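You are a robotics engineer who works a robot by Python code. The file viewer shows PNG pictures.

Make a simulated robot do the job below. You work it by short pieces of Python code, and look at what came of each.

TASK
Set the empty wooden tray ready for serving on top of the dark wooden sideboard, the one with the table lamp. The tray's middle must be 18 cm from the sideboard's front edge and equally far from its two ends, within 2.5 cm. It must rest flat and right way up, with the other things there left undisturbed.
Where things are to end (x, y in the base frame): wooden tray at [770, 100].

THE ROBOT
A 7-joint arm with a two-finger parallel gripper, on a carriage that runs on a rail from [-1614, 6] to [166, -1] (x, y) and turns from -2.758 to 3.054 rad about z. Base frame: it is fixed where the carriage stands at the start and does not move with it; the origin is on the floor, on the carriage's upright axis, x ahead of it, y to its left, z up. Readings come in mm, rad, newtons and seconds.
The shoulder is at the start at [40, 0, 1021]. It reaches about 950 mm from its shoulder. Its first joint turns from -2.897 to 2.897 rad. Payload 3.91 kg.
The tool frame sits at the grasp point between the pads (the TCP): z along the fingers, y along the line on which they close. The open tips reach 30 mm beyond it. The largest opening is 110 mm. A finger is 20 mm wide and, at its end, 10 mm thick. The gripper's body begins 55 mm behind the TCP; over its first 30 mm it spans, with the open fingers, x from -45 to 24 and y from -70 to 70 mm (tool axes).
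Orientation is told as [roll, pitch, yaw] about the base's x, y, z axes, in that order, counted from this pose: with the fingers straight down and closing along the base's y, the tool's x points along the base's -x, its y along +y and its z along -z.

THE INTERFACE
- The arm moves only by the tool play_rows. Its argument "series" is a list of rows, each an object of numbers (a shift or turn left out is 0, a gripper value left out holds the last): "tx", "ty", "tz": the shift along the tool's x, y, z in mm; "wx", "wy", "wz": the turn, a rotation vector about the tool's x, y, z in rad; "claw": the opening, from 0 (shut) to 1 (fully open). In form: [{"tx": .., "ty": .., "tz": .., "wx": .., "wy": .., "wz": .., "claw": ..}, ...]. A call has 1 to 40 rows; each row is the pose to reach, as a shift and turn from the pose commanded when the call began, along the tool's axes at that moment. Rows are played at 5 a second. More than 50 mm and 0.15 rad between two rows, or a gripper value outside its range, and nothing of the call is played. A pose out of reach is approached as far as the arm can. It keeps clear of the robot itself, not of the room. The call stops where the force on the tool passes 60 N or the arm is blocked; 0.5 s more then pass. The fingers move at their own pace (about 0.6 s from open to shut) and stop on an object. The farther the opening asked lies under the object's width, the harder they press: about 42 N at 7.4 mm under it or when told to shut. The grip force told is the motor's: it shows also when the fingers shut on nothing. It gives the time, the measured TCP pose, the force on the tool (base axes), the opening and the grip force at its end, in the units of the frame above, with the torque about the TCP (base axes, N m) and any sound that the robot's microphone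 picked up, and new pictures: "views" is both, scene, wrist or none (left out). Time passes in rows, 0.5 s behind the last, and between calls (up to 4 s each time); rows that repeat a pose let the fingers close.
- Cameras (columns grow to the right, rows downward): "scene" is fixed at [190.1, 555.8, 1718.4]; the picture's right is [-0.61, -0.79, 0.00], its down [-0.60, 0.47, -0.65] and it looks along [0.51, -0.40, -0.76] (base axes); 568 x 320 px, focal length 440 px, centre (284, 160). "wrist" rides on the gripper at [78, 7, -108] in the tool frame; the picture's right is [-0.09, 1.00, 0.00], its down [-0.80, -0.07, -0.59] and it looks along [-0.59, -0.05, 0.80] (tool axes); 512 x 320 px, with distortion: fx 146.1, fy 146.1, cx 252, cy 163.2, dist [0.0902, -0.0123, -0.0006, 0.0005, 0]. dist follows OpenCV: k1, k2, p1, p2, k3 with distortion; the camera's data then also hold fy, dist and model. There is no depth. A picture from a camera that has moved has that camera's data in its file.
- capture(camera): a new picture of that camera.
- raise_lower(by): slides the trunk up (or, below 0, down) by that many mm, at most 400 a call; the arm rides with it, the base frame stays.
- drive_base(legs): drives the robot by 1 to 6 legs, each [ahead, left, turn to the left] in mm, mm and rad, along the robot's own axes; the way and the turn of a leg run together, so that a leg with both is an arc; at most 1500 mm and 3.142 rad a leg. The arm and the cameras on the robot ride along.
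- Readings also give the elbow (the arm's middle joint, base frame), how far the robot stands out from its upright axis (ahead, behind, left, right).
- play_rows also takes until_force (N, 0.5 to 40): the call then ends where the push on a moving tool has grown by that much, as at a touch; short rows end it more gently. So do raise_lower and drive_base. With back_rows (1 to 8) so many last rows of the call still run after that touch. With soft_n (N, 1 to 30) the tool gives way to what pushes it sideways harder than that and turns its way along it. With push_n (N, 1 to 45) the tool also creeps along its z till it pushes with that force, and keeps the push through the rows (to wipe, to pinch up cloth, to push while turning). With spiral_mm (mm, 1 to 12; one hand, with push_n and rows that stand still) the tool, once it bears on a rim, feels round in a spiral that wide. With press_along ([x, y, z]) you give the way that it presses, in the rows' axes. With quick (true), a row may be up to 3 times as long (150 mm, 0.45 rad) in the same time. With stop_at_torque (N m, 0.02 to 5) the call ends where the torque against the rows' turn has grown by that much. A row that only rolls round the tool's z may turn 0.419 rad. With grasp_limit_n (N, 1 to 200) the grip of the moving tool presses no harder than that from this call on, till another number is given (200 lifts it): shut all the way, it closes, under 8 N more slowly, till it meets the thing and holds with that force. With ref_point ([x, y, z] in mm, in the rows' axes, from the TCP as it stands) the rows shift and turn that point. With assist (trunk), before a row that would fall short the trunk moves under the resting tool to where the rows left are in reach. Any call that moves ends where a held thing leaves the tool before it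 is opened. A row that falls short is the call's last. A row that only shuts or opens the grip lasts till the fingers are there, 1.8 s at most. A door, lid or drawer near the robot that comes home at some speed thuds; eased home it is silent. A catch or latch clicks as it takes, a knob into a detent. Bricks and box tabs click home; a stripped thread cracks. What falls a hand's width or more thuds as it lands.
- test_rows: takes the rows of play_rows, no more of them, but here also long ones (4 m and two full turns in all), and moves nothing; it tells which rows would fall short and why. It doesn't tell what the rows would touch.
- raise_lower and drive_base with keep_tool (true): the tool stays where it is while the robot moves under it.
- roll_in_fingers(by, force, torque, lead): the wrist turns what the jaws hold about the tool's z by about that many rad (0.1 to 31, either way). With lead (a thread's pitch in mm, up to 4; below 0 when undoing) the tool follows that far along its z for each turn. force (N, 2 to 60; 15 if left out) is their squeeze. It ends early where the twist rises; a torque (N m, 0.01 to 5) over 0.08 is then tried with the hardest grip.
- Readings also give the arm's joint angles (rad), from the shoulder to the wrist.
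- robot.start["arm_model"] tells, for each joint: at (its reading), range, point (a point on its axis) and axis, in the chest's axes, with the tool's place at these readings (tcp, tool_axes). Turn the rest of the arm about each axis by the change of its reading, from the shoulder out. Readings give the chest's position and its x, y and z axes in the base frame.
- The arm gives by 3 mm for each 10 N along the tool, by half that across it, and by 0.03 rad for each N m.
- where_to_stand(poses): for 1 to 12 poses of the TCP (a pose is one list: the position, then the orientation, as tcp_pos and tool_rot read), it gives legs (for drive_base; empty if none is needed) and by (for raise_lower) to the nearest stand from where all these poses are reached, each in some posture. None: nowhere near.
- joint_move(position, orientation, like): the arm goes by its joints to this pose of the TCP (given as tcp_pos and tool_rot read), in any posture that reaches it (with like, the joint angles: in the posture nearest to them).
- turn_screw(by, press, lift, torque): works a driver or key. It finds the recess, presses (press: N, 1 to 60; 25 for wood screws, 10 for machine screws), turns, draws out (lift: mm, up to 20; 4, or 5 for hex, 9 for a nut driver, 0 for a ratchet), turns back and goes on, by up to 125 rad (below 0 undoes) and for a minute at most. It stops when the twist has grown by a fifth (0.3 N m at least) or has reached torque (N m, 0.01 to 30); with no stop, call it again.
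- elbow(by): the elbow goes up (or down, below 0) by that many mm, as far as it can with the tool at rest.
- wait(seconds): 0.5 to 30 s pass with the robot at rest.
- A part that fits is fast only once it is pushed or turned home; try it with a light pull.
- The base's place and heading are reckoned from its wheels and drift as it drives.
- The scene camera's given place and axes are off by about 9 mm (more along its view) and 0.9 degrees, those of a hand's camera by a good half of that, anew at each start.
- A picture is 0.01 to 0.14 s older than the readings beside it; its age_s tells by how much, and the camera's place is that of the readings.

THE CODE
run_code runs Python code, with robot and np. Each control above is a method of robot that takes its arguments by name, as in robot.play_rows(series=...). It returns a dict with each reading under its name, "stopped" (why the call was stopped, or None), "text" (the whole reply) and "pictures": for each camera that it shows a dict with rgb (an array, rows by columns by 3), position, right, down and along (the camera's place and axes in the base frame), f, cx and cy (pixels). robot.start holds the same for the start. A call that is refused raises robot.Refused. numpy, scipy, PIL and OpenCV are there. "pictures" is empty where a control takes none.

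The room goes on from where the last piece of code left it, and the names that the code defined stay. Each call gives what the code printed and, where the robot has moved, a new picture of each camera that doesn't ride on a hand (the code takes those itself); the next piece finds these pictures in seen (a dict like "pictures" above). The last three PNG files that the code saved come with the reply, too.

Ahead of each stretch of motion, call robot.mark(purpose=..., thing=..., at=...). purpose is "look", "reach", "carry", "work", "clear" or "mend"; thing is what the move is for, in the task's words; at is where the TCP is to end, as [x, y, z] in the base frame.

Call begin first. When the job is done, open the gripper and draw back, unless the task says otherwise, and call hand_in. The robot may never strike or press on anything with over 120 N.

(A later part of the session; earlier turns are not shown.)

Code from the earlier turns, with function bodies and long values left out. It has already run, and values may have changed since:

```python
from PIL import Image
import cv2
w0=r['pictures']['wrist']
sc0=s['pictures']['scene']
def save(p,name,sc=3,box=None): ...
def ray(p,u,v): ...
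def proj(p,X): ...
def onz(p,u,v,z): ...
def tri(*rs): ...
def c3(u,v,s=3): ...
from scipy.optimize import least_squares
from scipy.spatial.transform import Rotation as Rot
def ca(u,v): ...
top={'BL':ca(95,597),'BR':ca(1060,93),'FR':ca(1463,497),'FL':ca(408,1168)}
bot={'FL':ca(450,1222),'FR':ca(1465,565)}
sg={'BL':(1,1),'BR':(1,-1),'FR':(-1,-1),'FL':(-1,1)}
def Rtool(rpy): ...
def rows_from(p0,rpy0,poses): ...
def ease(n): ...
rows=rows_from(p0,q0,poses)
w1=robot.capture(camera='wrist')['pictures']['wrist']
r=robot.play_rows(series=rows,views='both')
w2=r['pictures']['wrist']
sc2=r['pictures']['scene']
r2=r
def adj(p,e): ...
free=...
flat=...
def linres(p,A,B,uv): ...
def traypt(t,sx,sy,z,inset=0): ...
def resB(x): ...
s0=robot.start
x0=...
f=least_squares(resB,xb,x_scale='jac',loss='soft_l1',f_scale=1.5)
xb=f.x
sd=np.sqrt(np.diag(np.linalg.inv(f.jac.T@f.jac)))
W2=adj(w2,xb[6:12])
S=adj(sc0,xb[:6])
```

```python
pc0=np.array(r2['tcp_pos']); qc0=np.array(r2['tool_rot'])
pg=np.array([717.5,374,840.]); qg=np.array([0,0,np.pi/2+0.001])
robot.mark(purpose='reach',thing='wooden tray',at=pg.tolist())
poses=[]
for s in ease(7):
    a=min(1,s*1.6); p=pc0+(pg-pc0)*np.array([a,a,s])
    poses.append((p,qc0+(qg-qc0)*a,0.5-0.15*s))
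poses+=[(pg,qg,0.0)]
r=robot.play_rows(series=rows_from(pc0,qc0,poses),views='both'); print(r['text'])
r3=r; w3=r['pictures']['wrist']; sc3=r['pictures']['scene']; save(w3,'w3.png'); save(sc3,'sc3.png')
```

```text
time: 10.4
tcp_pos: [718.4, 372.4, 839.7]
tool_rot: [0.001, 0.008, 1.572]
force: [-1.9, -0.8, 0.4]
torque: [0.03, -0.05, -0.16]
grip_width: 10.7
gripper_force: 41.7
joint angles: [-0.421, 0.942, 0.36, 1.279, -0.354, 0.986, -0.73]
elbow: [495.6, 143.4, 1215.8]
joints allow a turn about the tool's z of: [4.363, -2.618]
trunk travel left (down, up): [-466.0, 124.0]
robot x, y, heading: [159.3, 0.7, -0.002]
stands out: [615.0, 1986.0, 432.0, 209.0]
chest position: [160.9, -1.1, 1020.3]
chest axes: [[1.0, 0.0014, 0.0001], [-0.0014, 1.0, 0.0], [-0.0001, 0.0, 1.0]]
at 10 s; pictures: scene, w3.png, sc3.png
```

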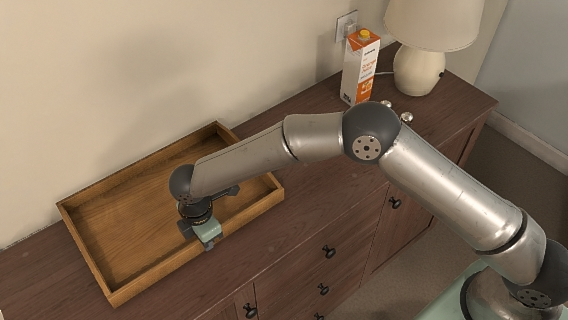

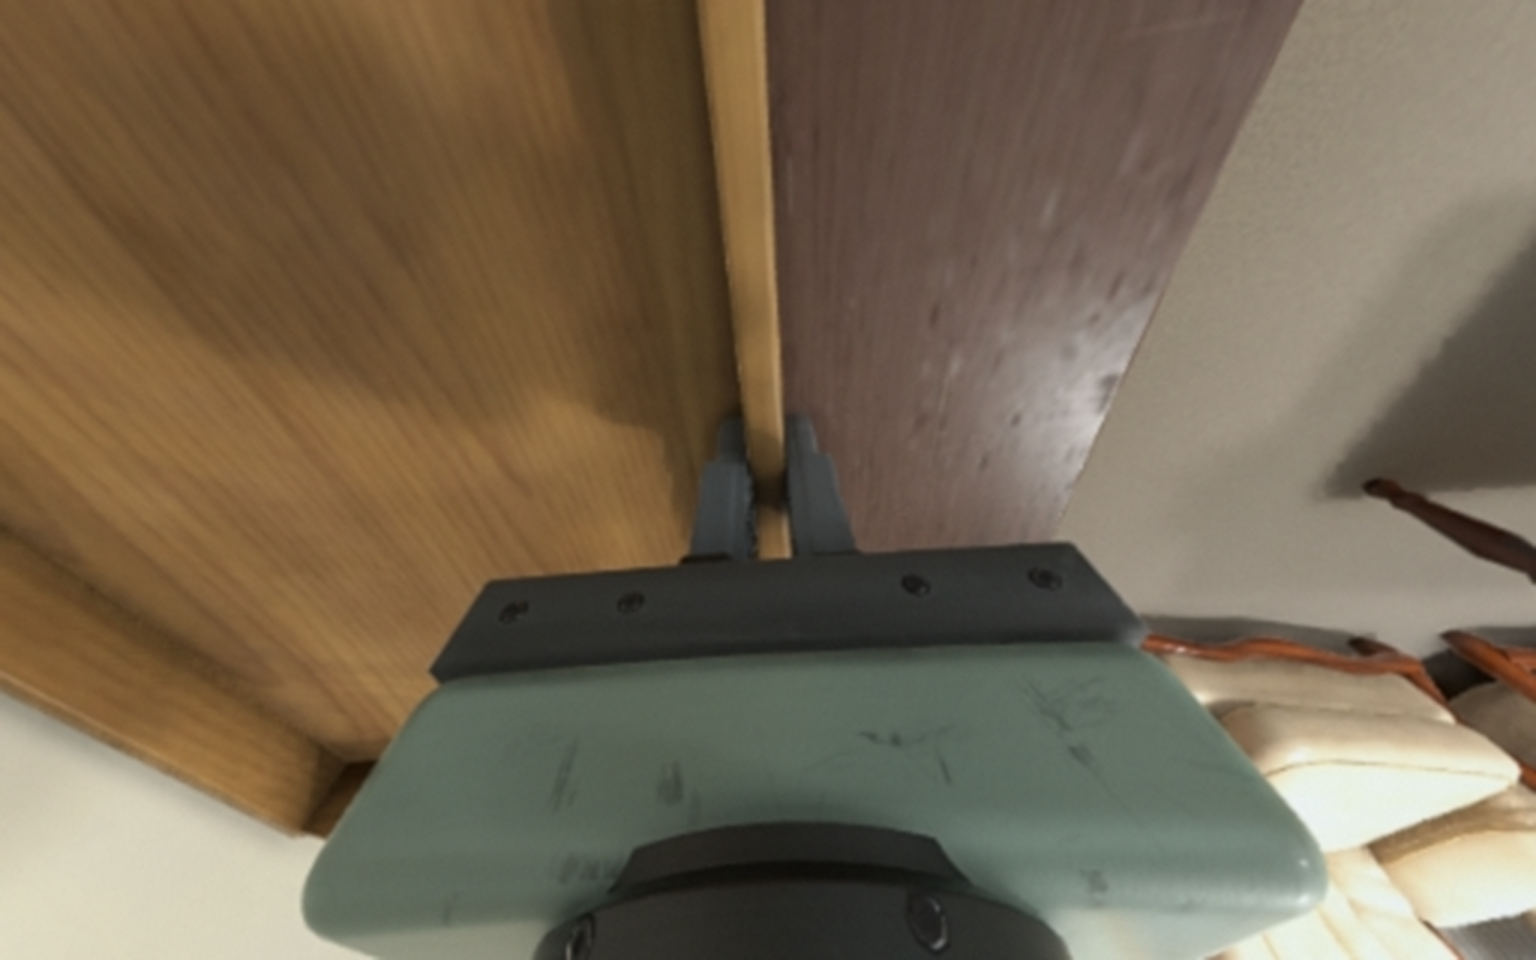

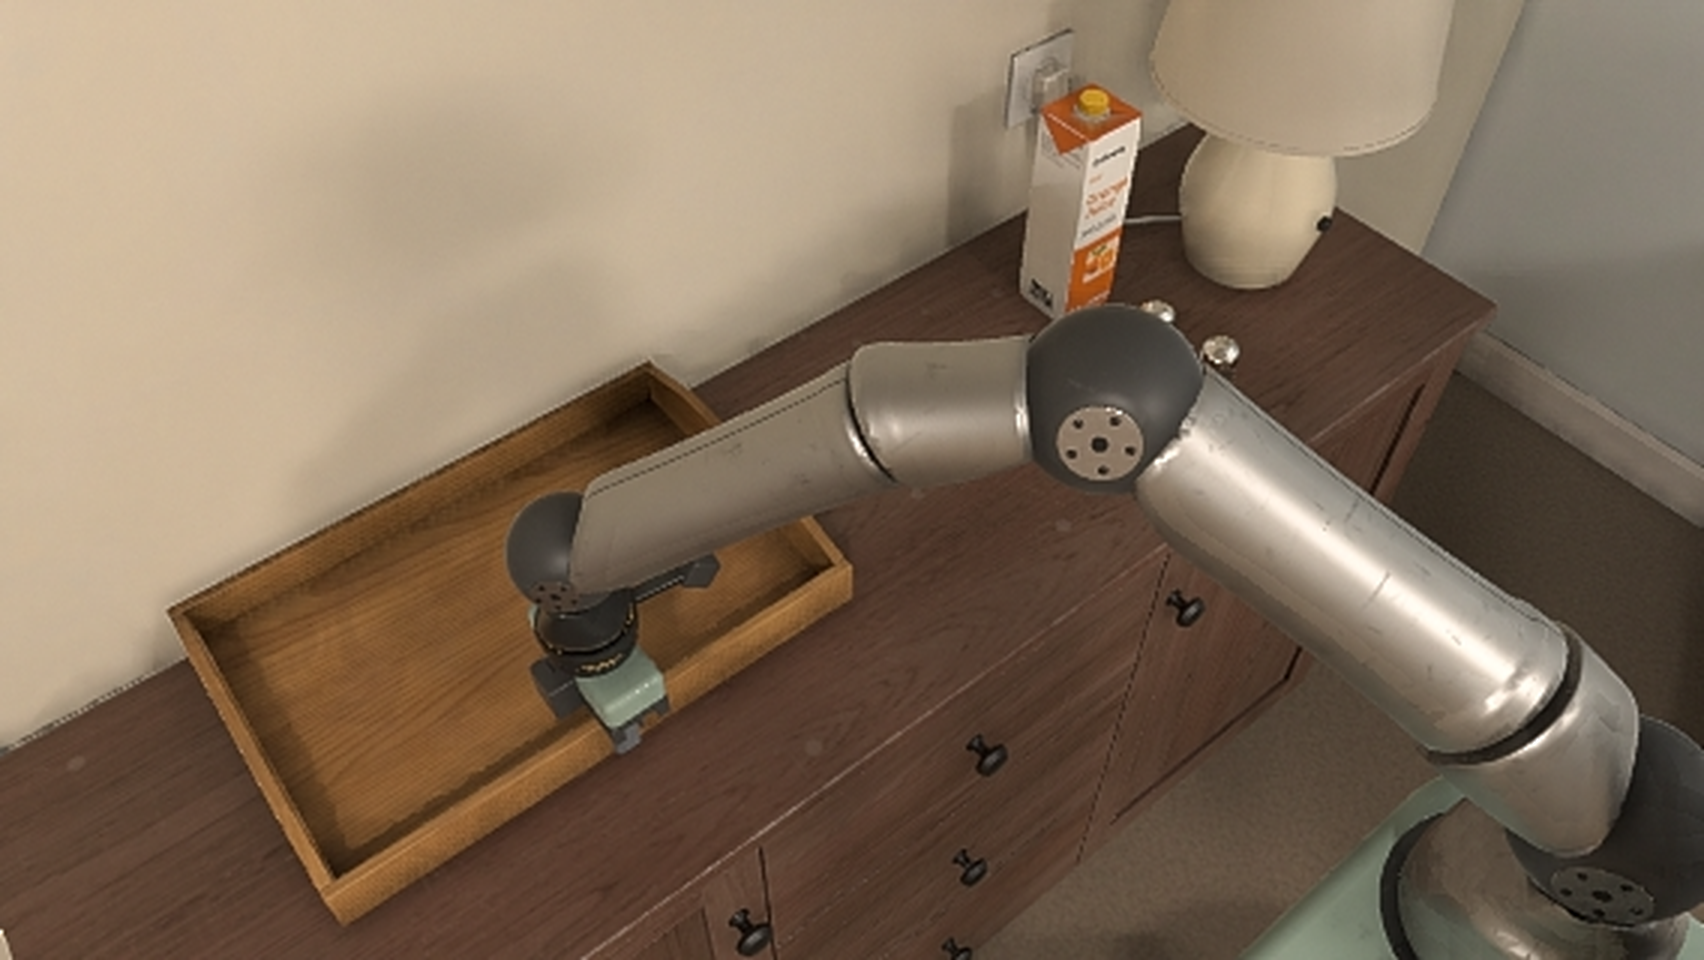

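```python
robot.mark(purpose='carry',thing='wooden tray',at=[624,98,840])
pl=pg+np.array([-18,-8,35.]); ql=qg+np.array([0,-0.04,0])
poses=[(pg+(pl-pg)*np.array([s,s*s,s]),qg+(ql-qg)*s,None) for s in ease(7)]
r=robot.play_rows(series=rows_from(pg,qg,poses),views='both'); print(r['text'])
r4=r; w4=r['pictures']['wrist']; sc4=r['pictures']['scene']; save(w4,'w4.png'); save(sc4,'sc4.png')
```

```text
time: 13.1
tcp_pos: [699.5, 365.2, 874.5]
tool_rot: [0.007, -0.038, 1.575]
force: [0.3, 0.6, -9.1]
torque: [-0.03, 1.39, -0.02]
grip_width: 10.8
gripper_force: 42.4
joint angles: [-0.374, 0.838, 0.398, 1.389, -0.316, 0.96, -0.744]
elbow: [478.9, 122.9, 1248.9]
joints allow a turn about the tool's z of: [4.538, -2.618]
trunk travel left (down, up): [-466.0, 124.0]
robot x, y, heading: [159.3, 0.7, -0.002]
stands out: [598.0, 1986.0, 415.0, 209.0]
chest position: [160.6, -0.7, 1021.6]
chest axes: [[1.0, 0.0014, -0.0006], [-0.0014, 1.0, -0.0002], [0.0006, 0.0002, 1.0]]
at 13 s; pictures: scene, w4.png, sc4.png
```

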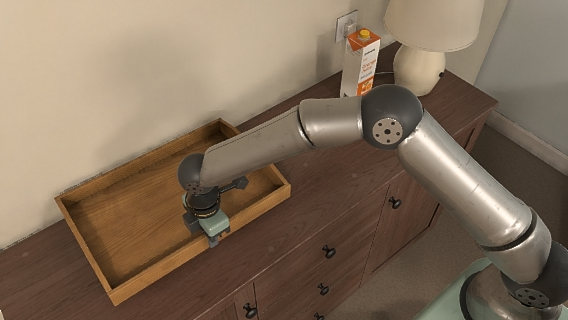

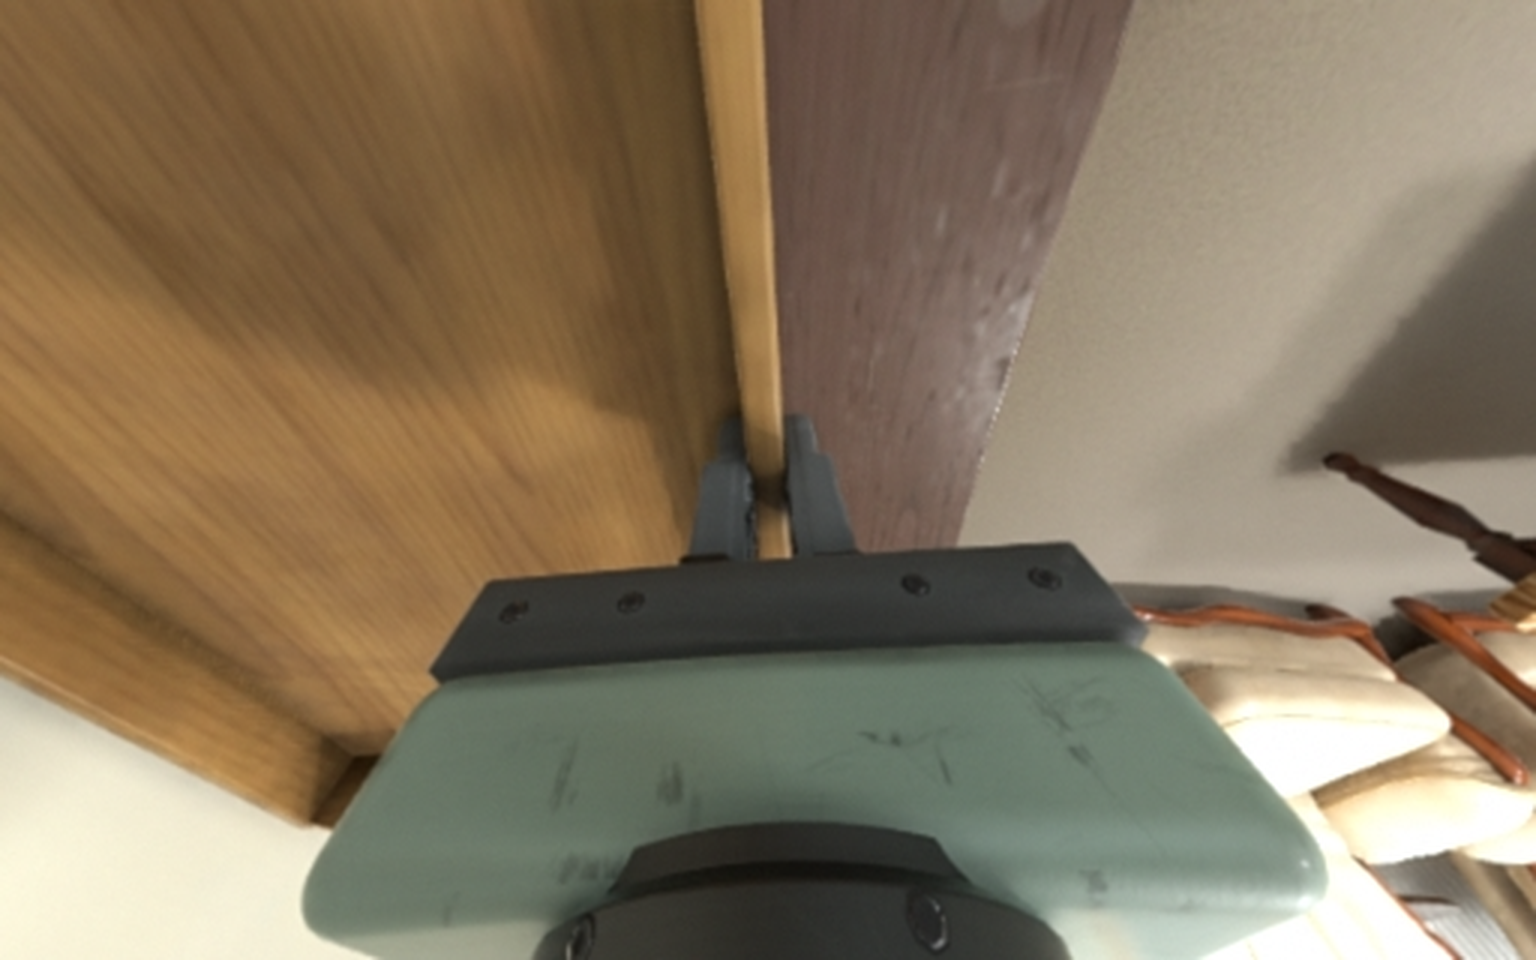

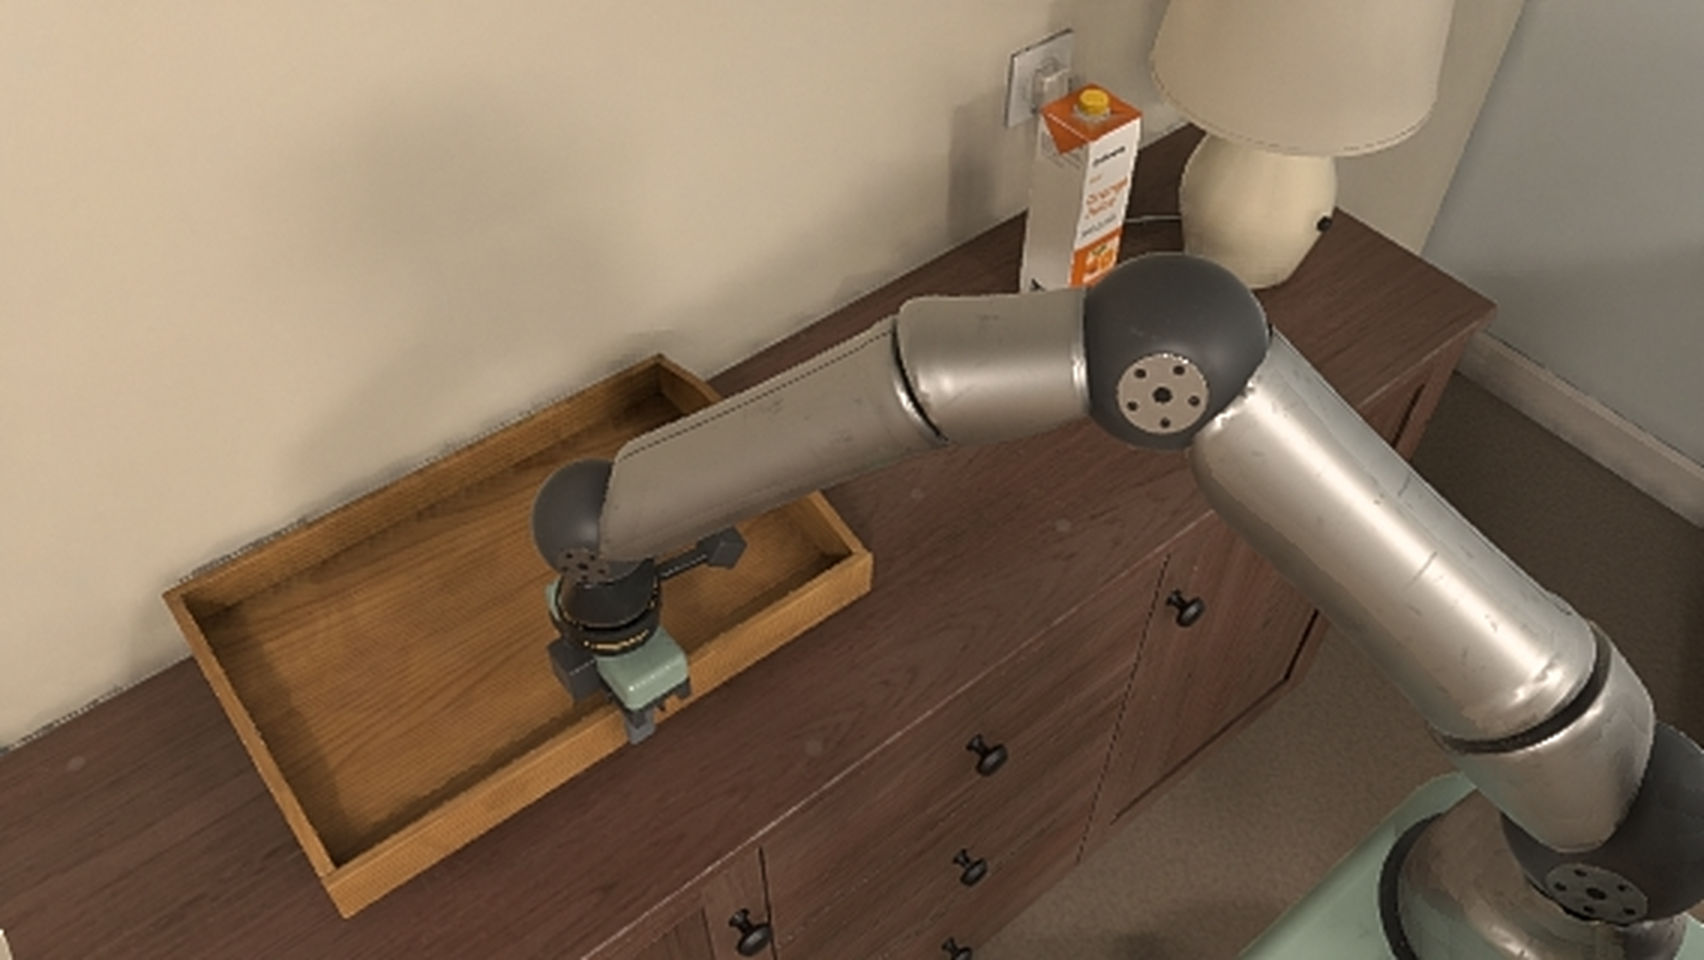

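```python
robot.mark(purpose='carry',thing='wooden tray',at=[623,98,840])
ph=np.array([623,98,852.]); c1=np.array([670,290,880.]); c2=np.array([623,98,882.])
poses=[((1-s)**3*pl+3*s*(1-s)**2*c1+3*s*s*(1-s)*c2+s**3*ph,ql,None) for s in ease(22)]
r=robot.play_rows(series=rows_from(pl,ql,poses),views='both'); print(r['text'])
r5=r; w5=r['pictures']['wrist']; sc5=r['pictures']['scene']; save(w5,'w5.png')
def overlay(p,name,t,z):
    im=cv2.resize(np.asarray(p['rgb']).astype(np.uint8),None,fx=3,fy=3,interpolation=cv2.INTER_LANCZOS4)
    for k in sg:
        u=proj(S,traypt(t,*sg[k],z))*3+1; cv2.circle(im,(int(u[0]),int(u[1])),5,(0,255,255),1)
    Image.fromarray(im).save(name)
overlay(sc5,'sc5.png',[770,100,0,xb[16],xb[17]],xb[12]+xb[18]+12)
```

```text
time: 17.8
tcp_pos: [625.4, 98.2, 857.1]
tool_rot: [-0.019, -0.035, 1.566]
force: [2.6, -0.4, 0.7]
torque: [-0.02, 0.71, -0.09]
grip_width: 10.8
gripper_force: 41.9
joint angles: [0.129, 0.496, 0.403, 2.11, -0.295, 0.562, -1.089]
elbow: [411.7, -14.8, 1339.9]
joints allow a turn about the tool's z of: [5.411, -2.618]
trunk travel left (down, up): [-466.0, 124.0]
robot x, y, heading: [159.4, 0.7, -0.002]
stands out: [519.0, 1986.0, 241.0, 209.0]
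chest position: [160.4, -0.9, 1021.8]
chest axes: [[1.0, 0.0014, -0.0002], [-0.0014, 1.0, 0.0], [0.0002, 0.0, 1.0]]
at 18 s; pictures: scene, w5.png, sc5.png
```

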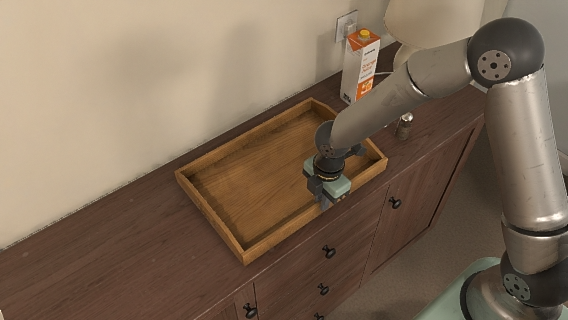

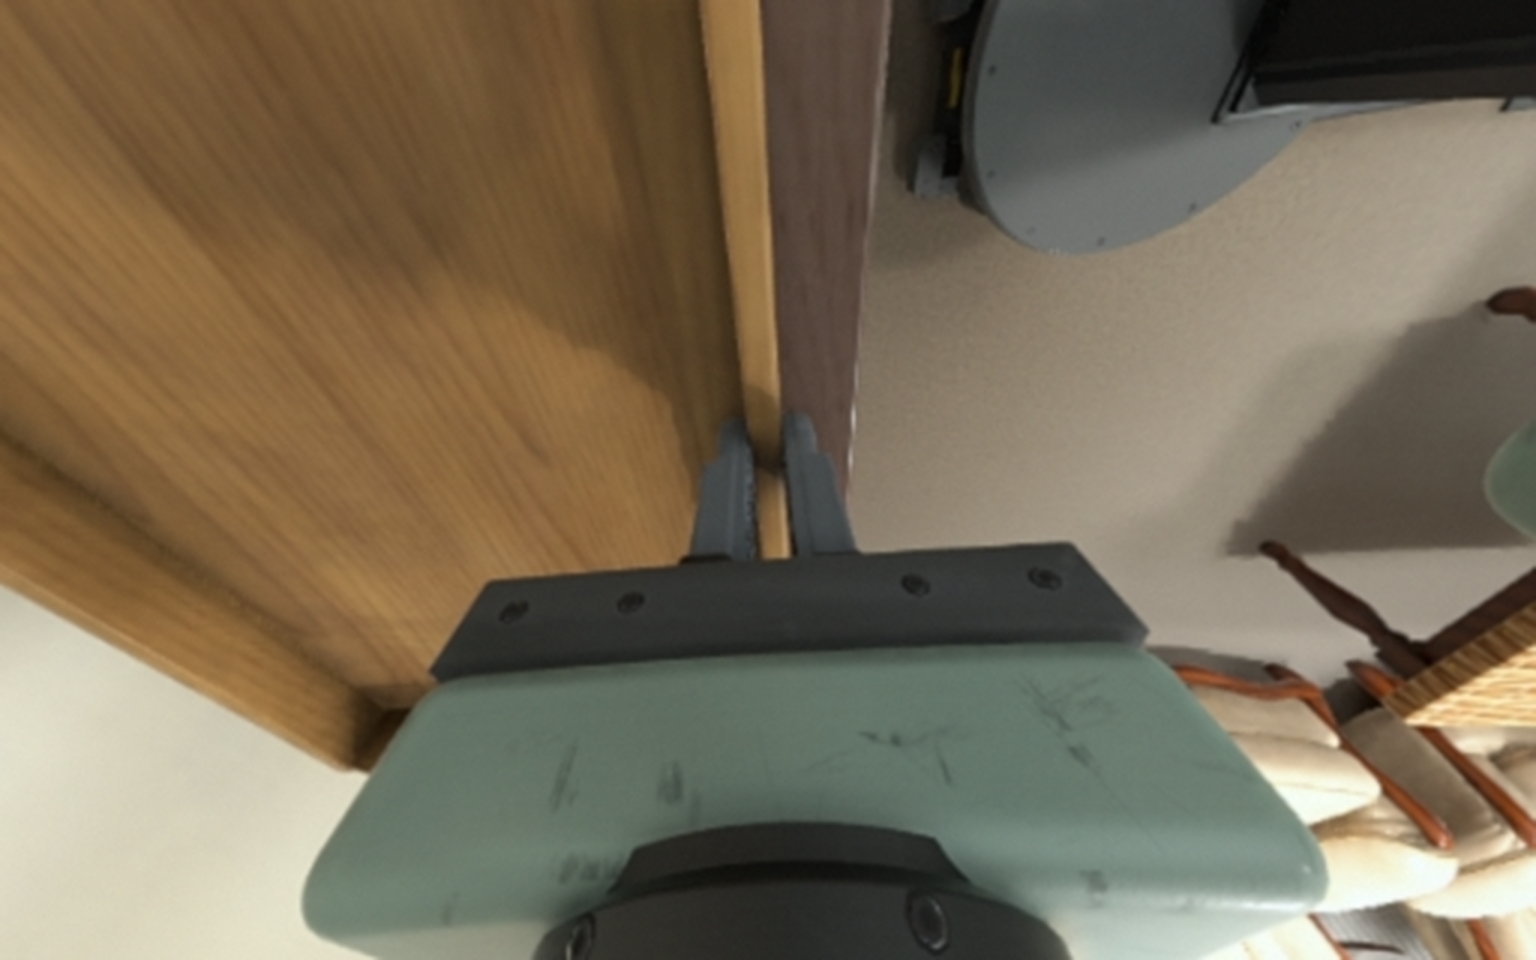

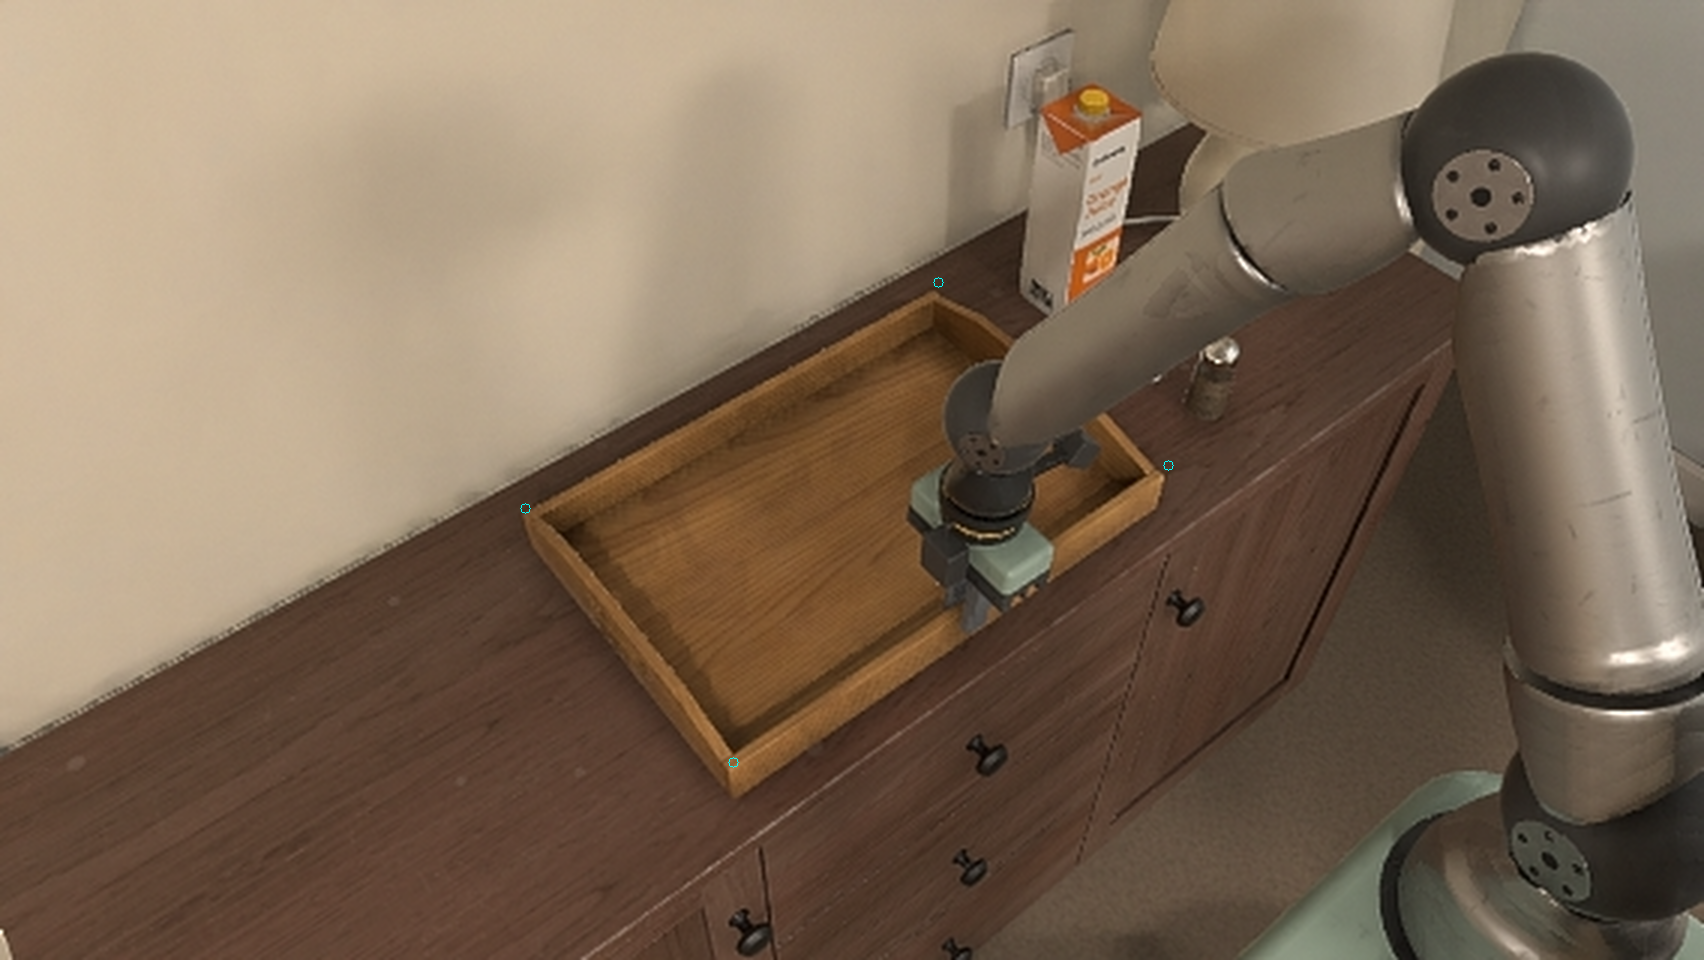

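```python
def fit_tray(topo,boto):
    def res(q):
        t=[*q,xb[16],xb[17]]; out=[]
        for k,uv in topo.items(): out+=list(proj(S,traypt(t,*sg[k],xb[12]+xb[18]))-c3(*uv))
        for k,uv in boto.items(): out+=list(proj(S,traypt(t,*sg[k],xb[12]))-c3(*uv))
        return out
    f=least_squares(res,[770,100,0]); return f.x.round(3),f.fun.round(1)
print(fit_tray({'BL':(525,514),'BR':(933,291),'FR':(1164,473),'FL':(731,767)},{'FL':(735,798),'FR':(1157,506),'BL':(532,545)}))
W5=adj(w5,xb[6:12])
print('edge',onz(W5,*c3(890,2),xb[12]).round(1),onz(W5,*c3(850,490),xb[12]).round(1))
print('wall outer',onz(W5,*c3(760,2),xb[12]+xb[18]).round(1),onz(W5,*c3(780,400),xb[12]+xb[18]).round(1))
print('back',onz(W5,*c3(2,583),xb[12]+xb[18]).round(1),onz(W5,*c3(342,771),xb[12]+xb[18]).round(1))
save(sc5,'a.png',6,(160,80,420,280))
```

```text
(array([774.131, 100.232,  -0.002]), array([ 0.1, -0. ,  0.8, -0.3, -0.4, -0.2, -0.2, -0. , -0.1, -0.3, -1.2,  0.3,  1.2,  1. ]))
edge [586.6  -6.1 795.7] [587.3 151.7 795.7]
wall outer [619.3  -3.7 842.8] [619.5  75.1 842.8]
back [921.  133.2 842.8] [920.6 324.3 842.8]
at 18 s; pictures: a.png
```

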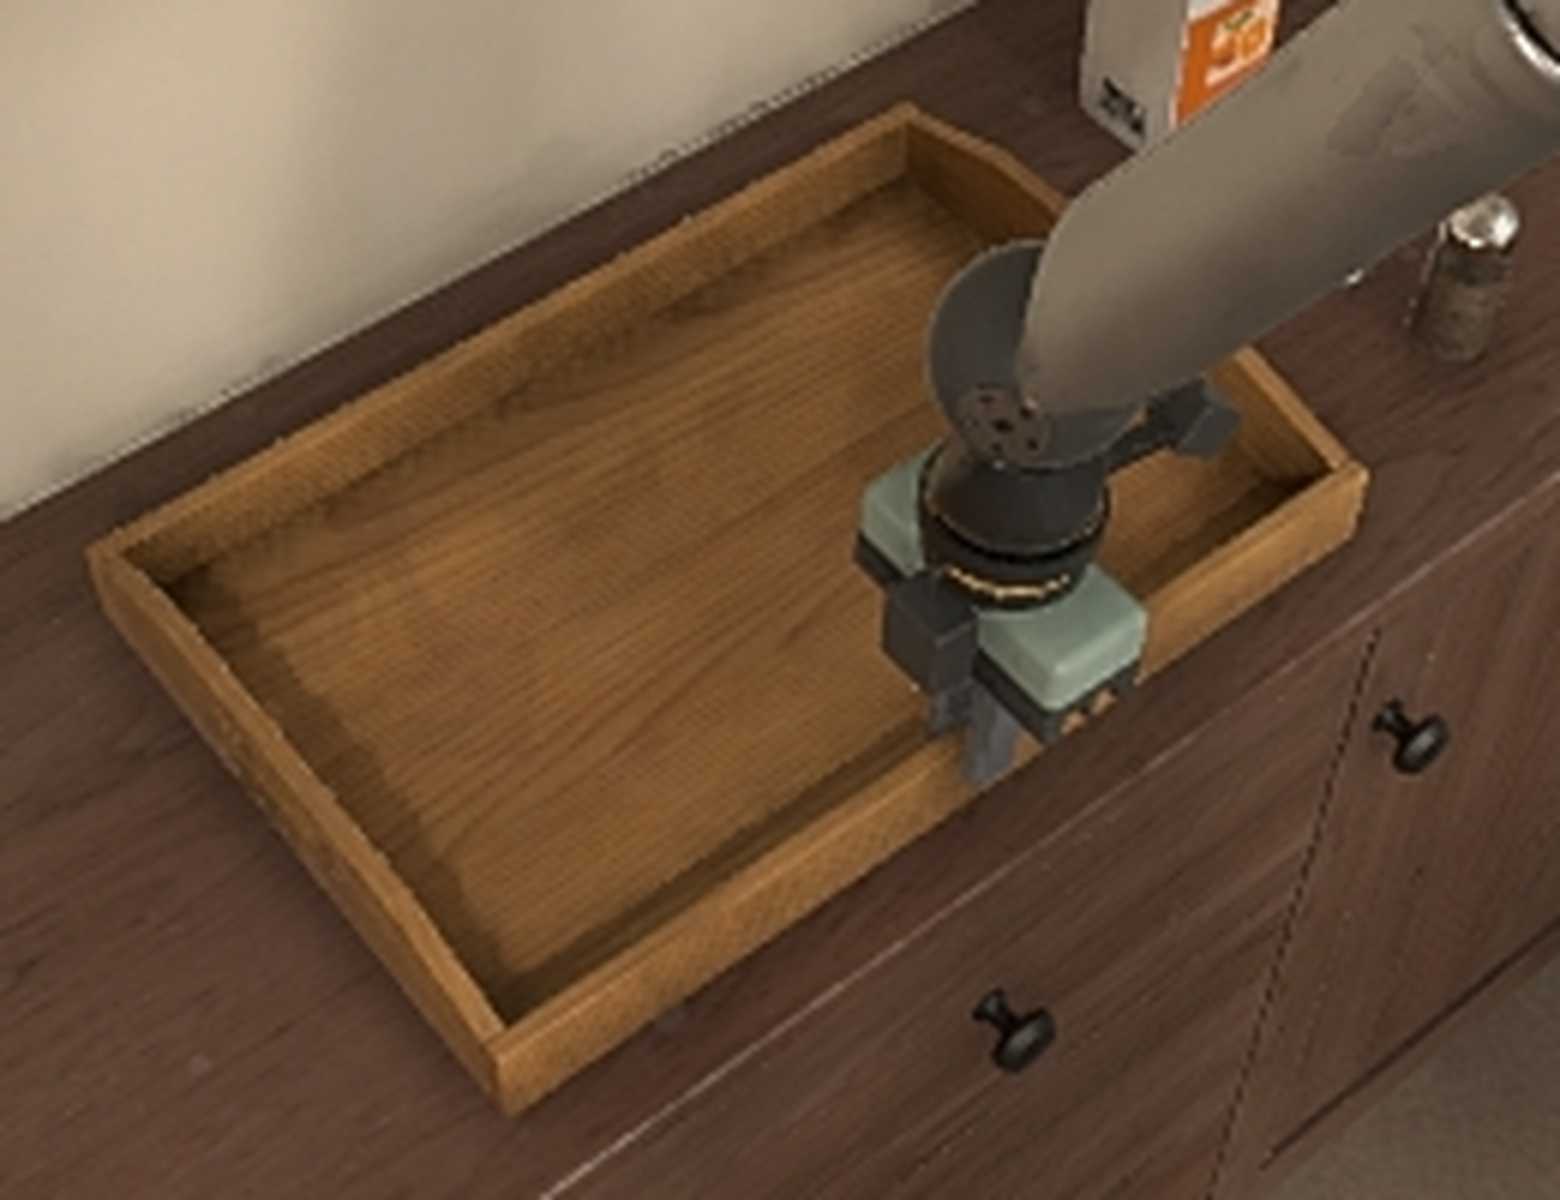

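```python
pe=np.array([560,98,1020.])
robot.mark(purpose='clear',thing='wooden tray',at=pe.tolist())
c=np.array([626,98,970.])
poses=[(ph,ql,0.4)]+[((1-s)**2*ph+2*s*(1-s)*c+s*s*pe,ql+(qg-ql)*s,0.4+0.6*s) for s in ease(9)]
r=robot.play_rows(series=rows_from(ph,ql,poses),views='both'); print(r['text'])
r6=r; w6=r['pictures']['wrist']; sc6=r['pictures']['scene']; save(w6,'w6.png')
overlay(sc6,'sc6.png',[770,100,0,xb[16],xb[17]],xb[12]+xb[18])
```

```text
time: 20.9
tcp_pos: [560.9, 97.4, 1022.2]
tool_rot: [0.003, 0.006, 1.573]
force: [-0.5, -0.6, 0.9]
torque: [-0.03, -0.04, -0.01]
grip_width: 110.1
gripper_force: 0.1
joint angles: [0.243, 0.054, 0.527, 2.122, -0.037, 0.977, -1.265]
elbow: [257.1, 8.2, 1399.6]
joints allow a turn about the tool's z of: [4.189, -1.745]
trunk travel left (down, up): [-466.0, 124.0]
robot x, y, heading: [159.3, 0.7, -0.002]
stands out: [470.0, 1986.0, 241.0, 209.0]
chest position: [160.1, -0.9, 1021.6]
chest axes: [[1.0, 0.0014, 0.0], [-0.0014, 1.0, 0.0], [0.0, 0.0, 1.0]]
at 21 s; pictures: scene, w6.png, sc6.png
```

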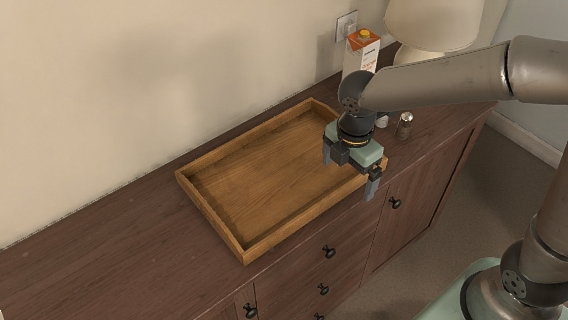

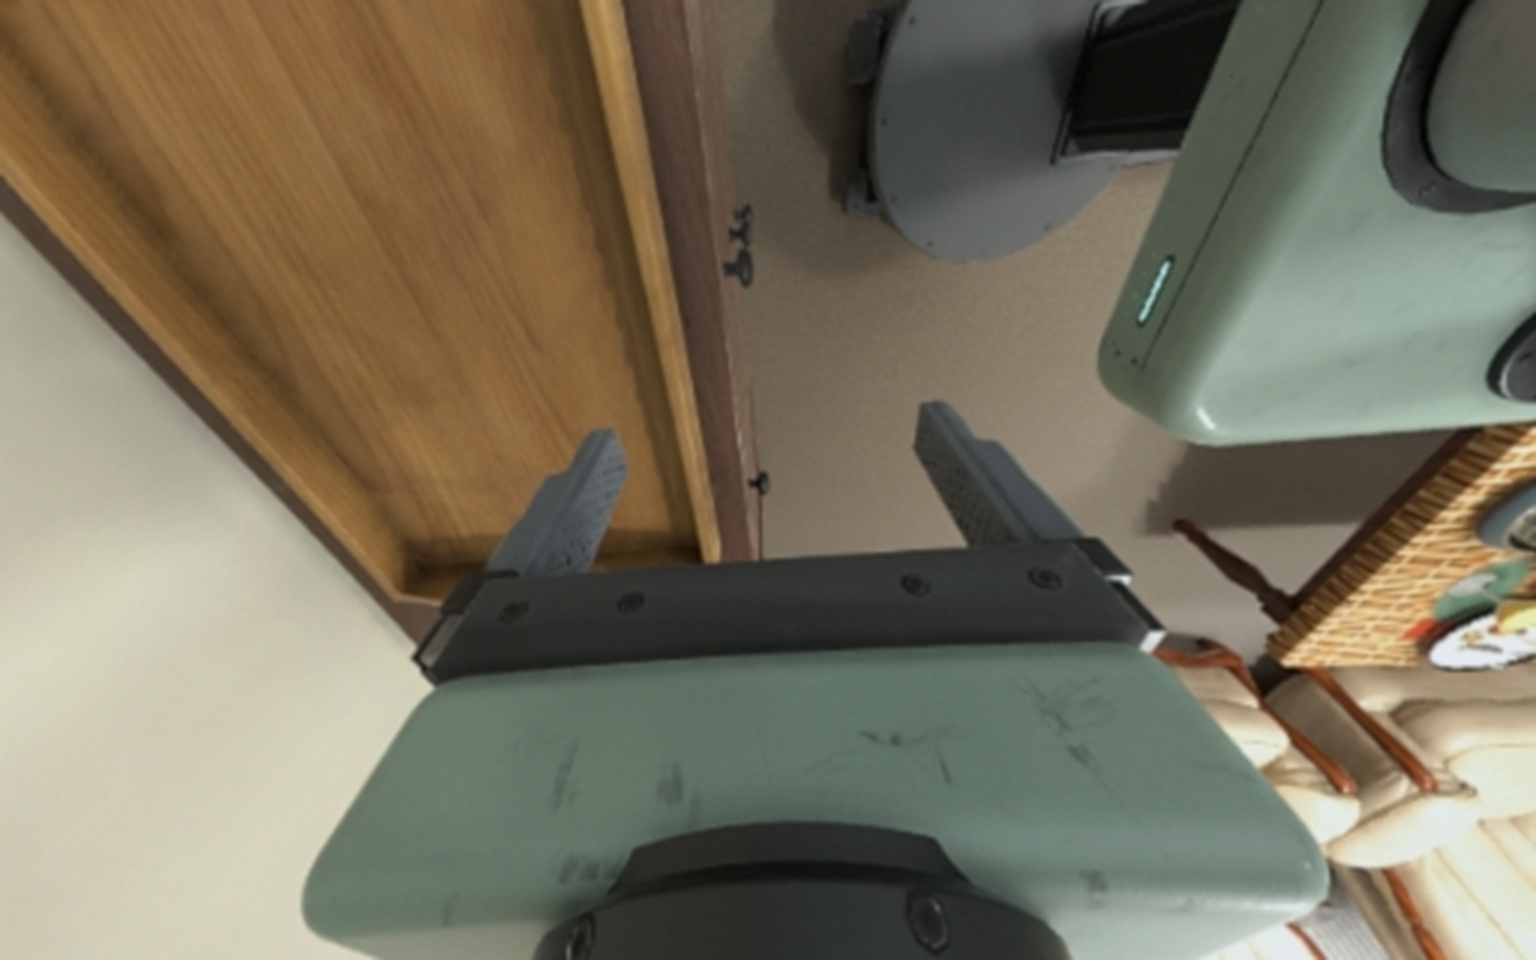

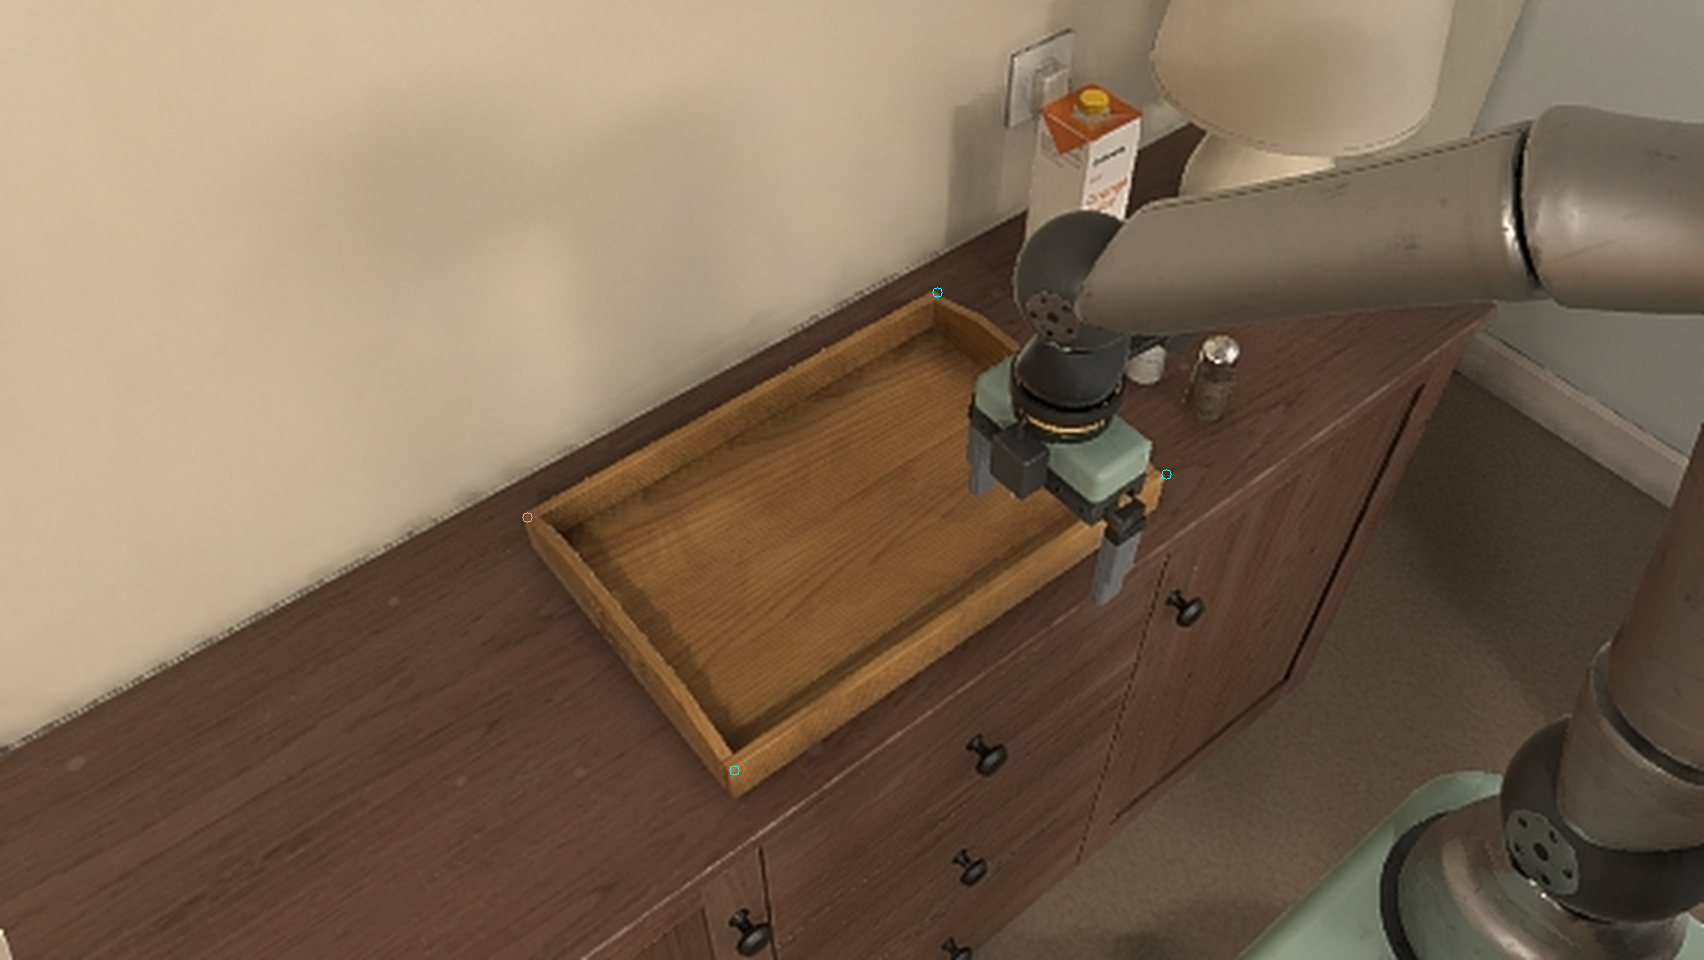

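Request:
hand_in()

```text
Handed in.
```

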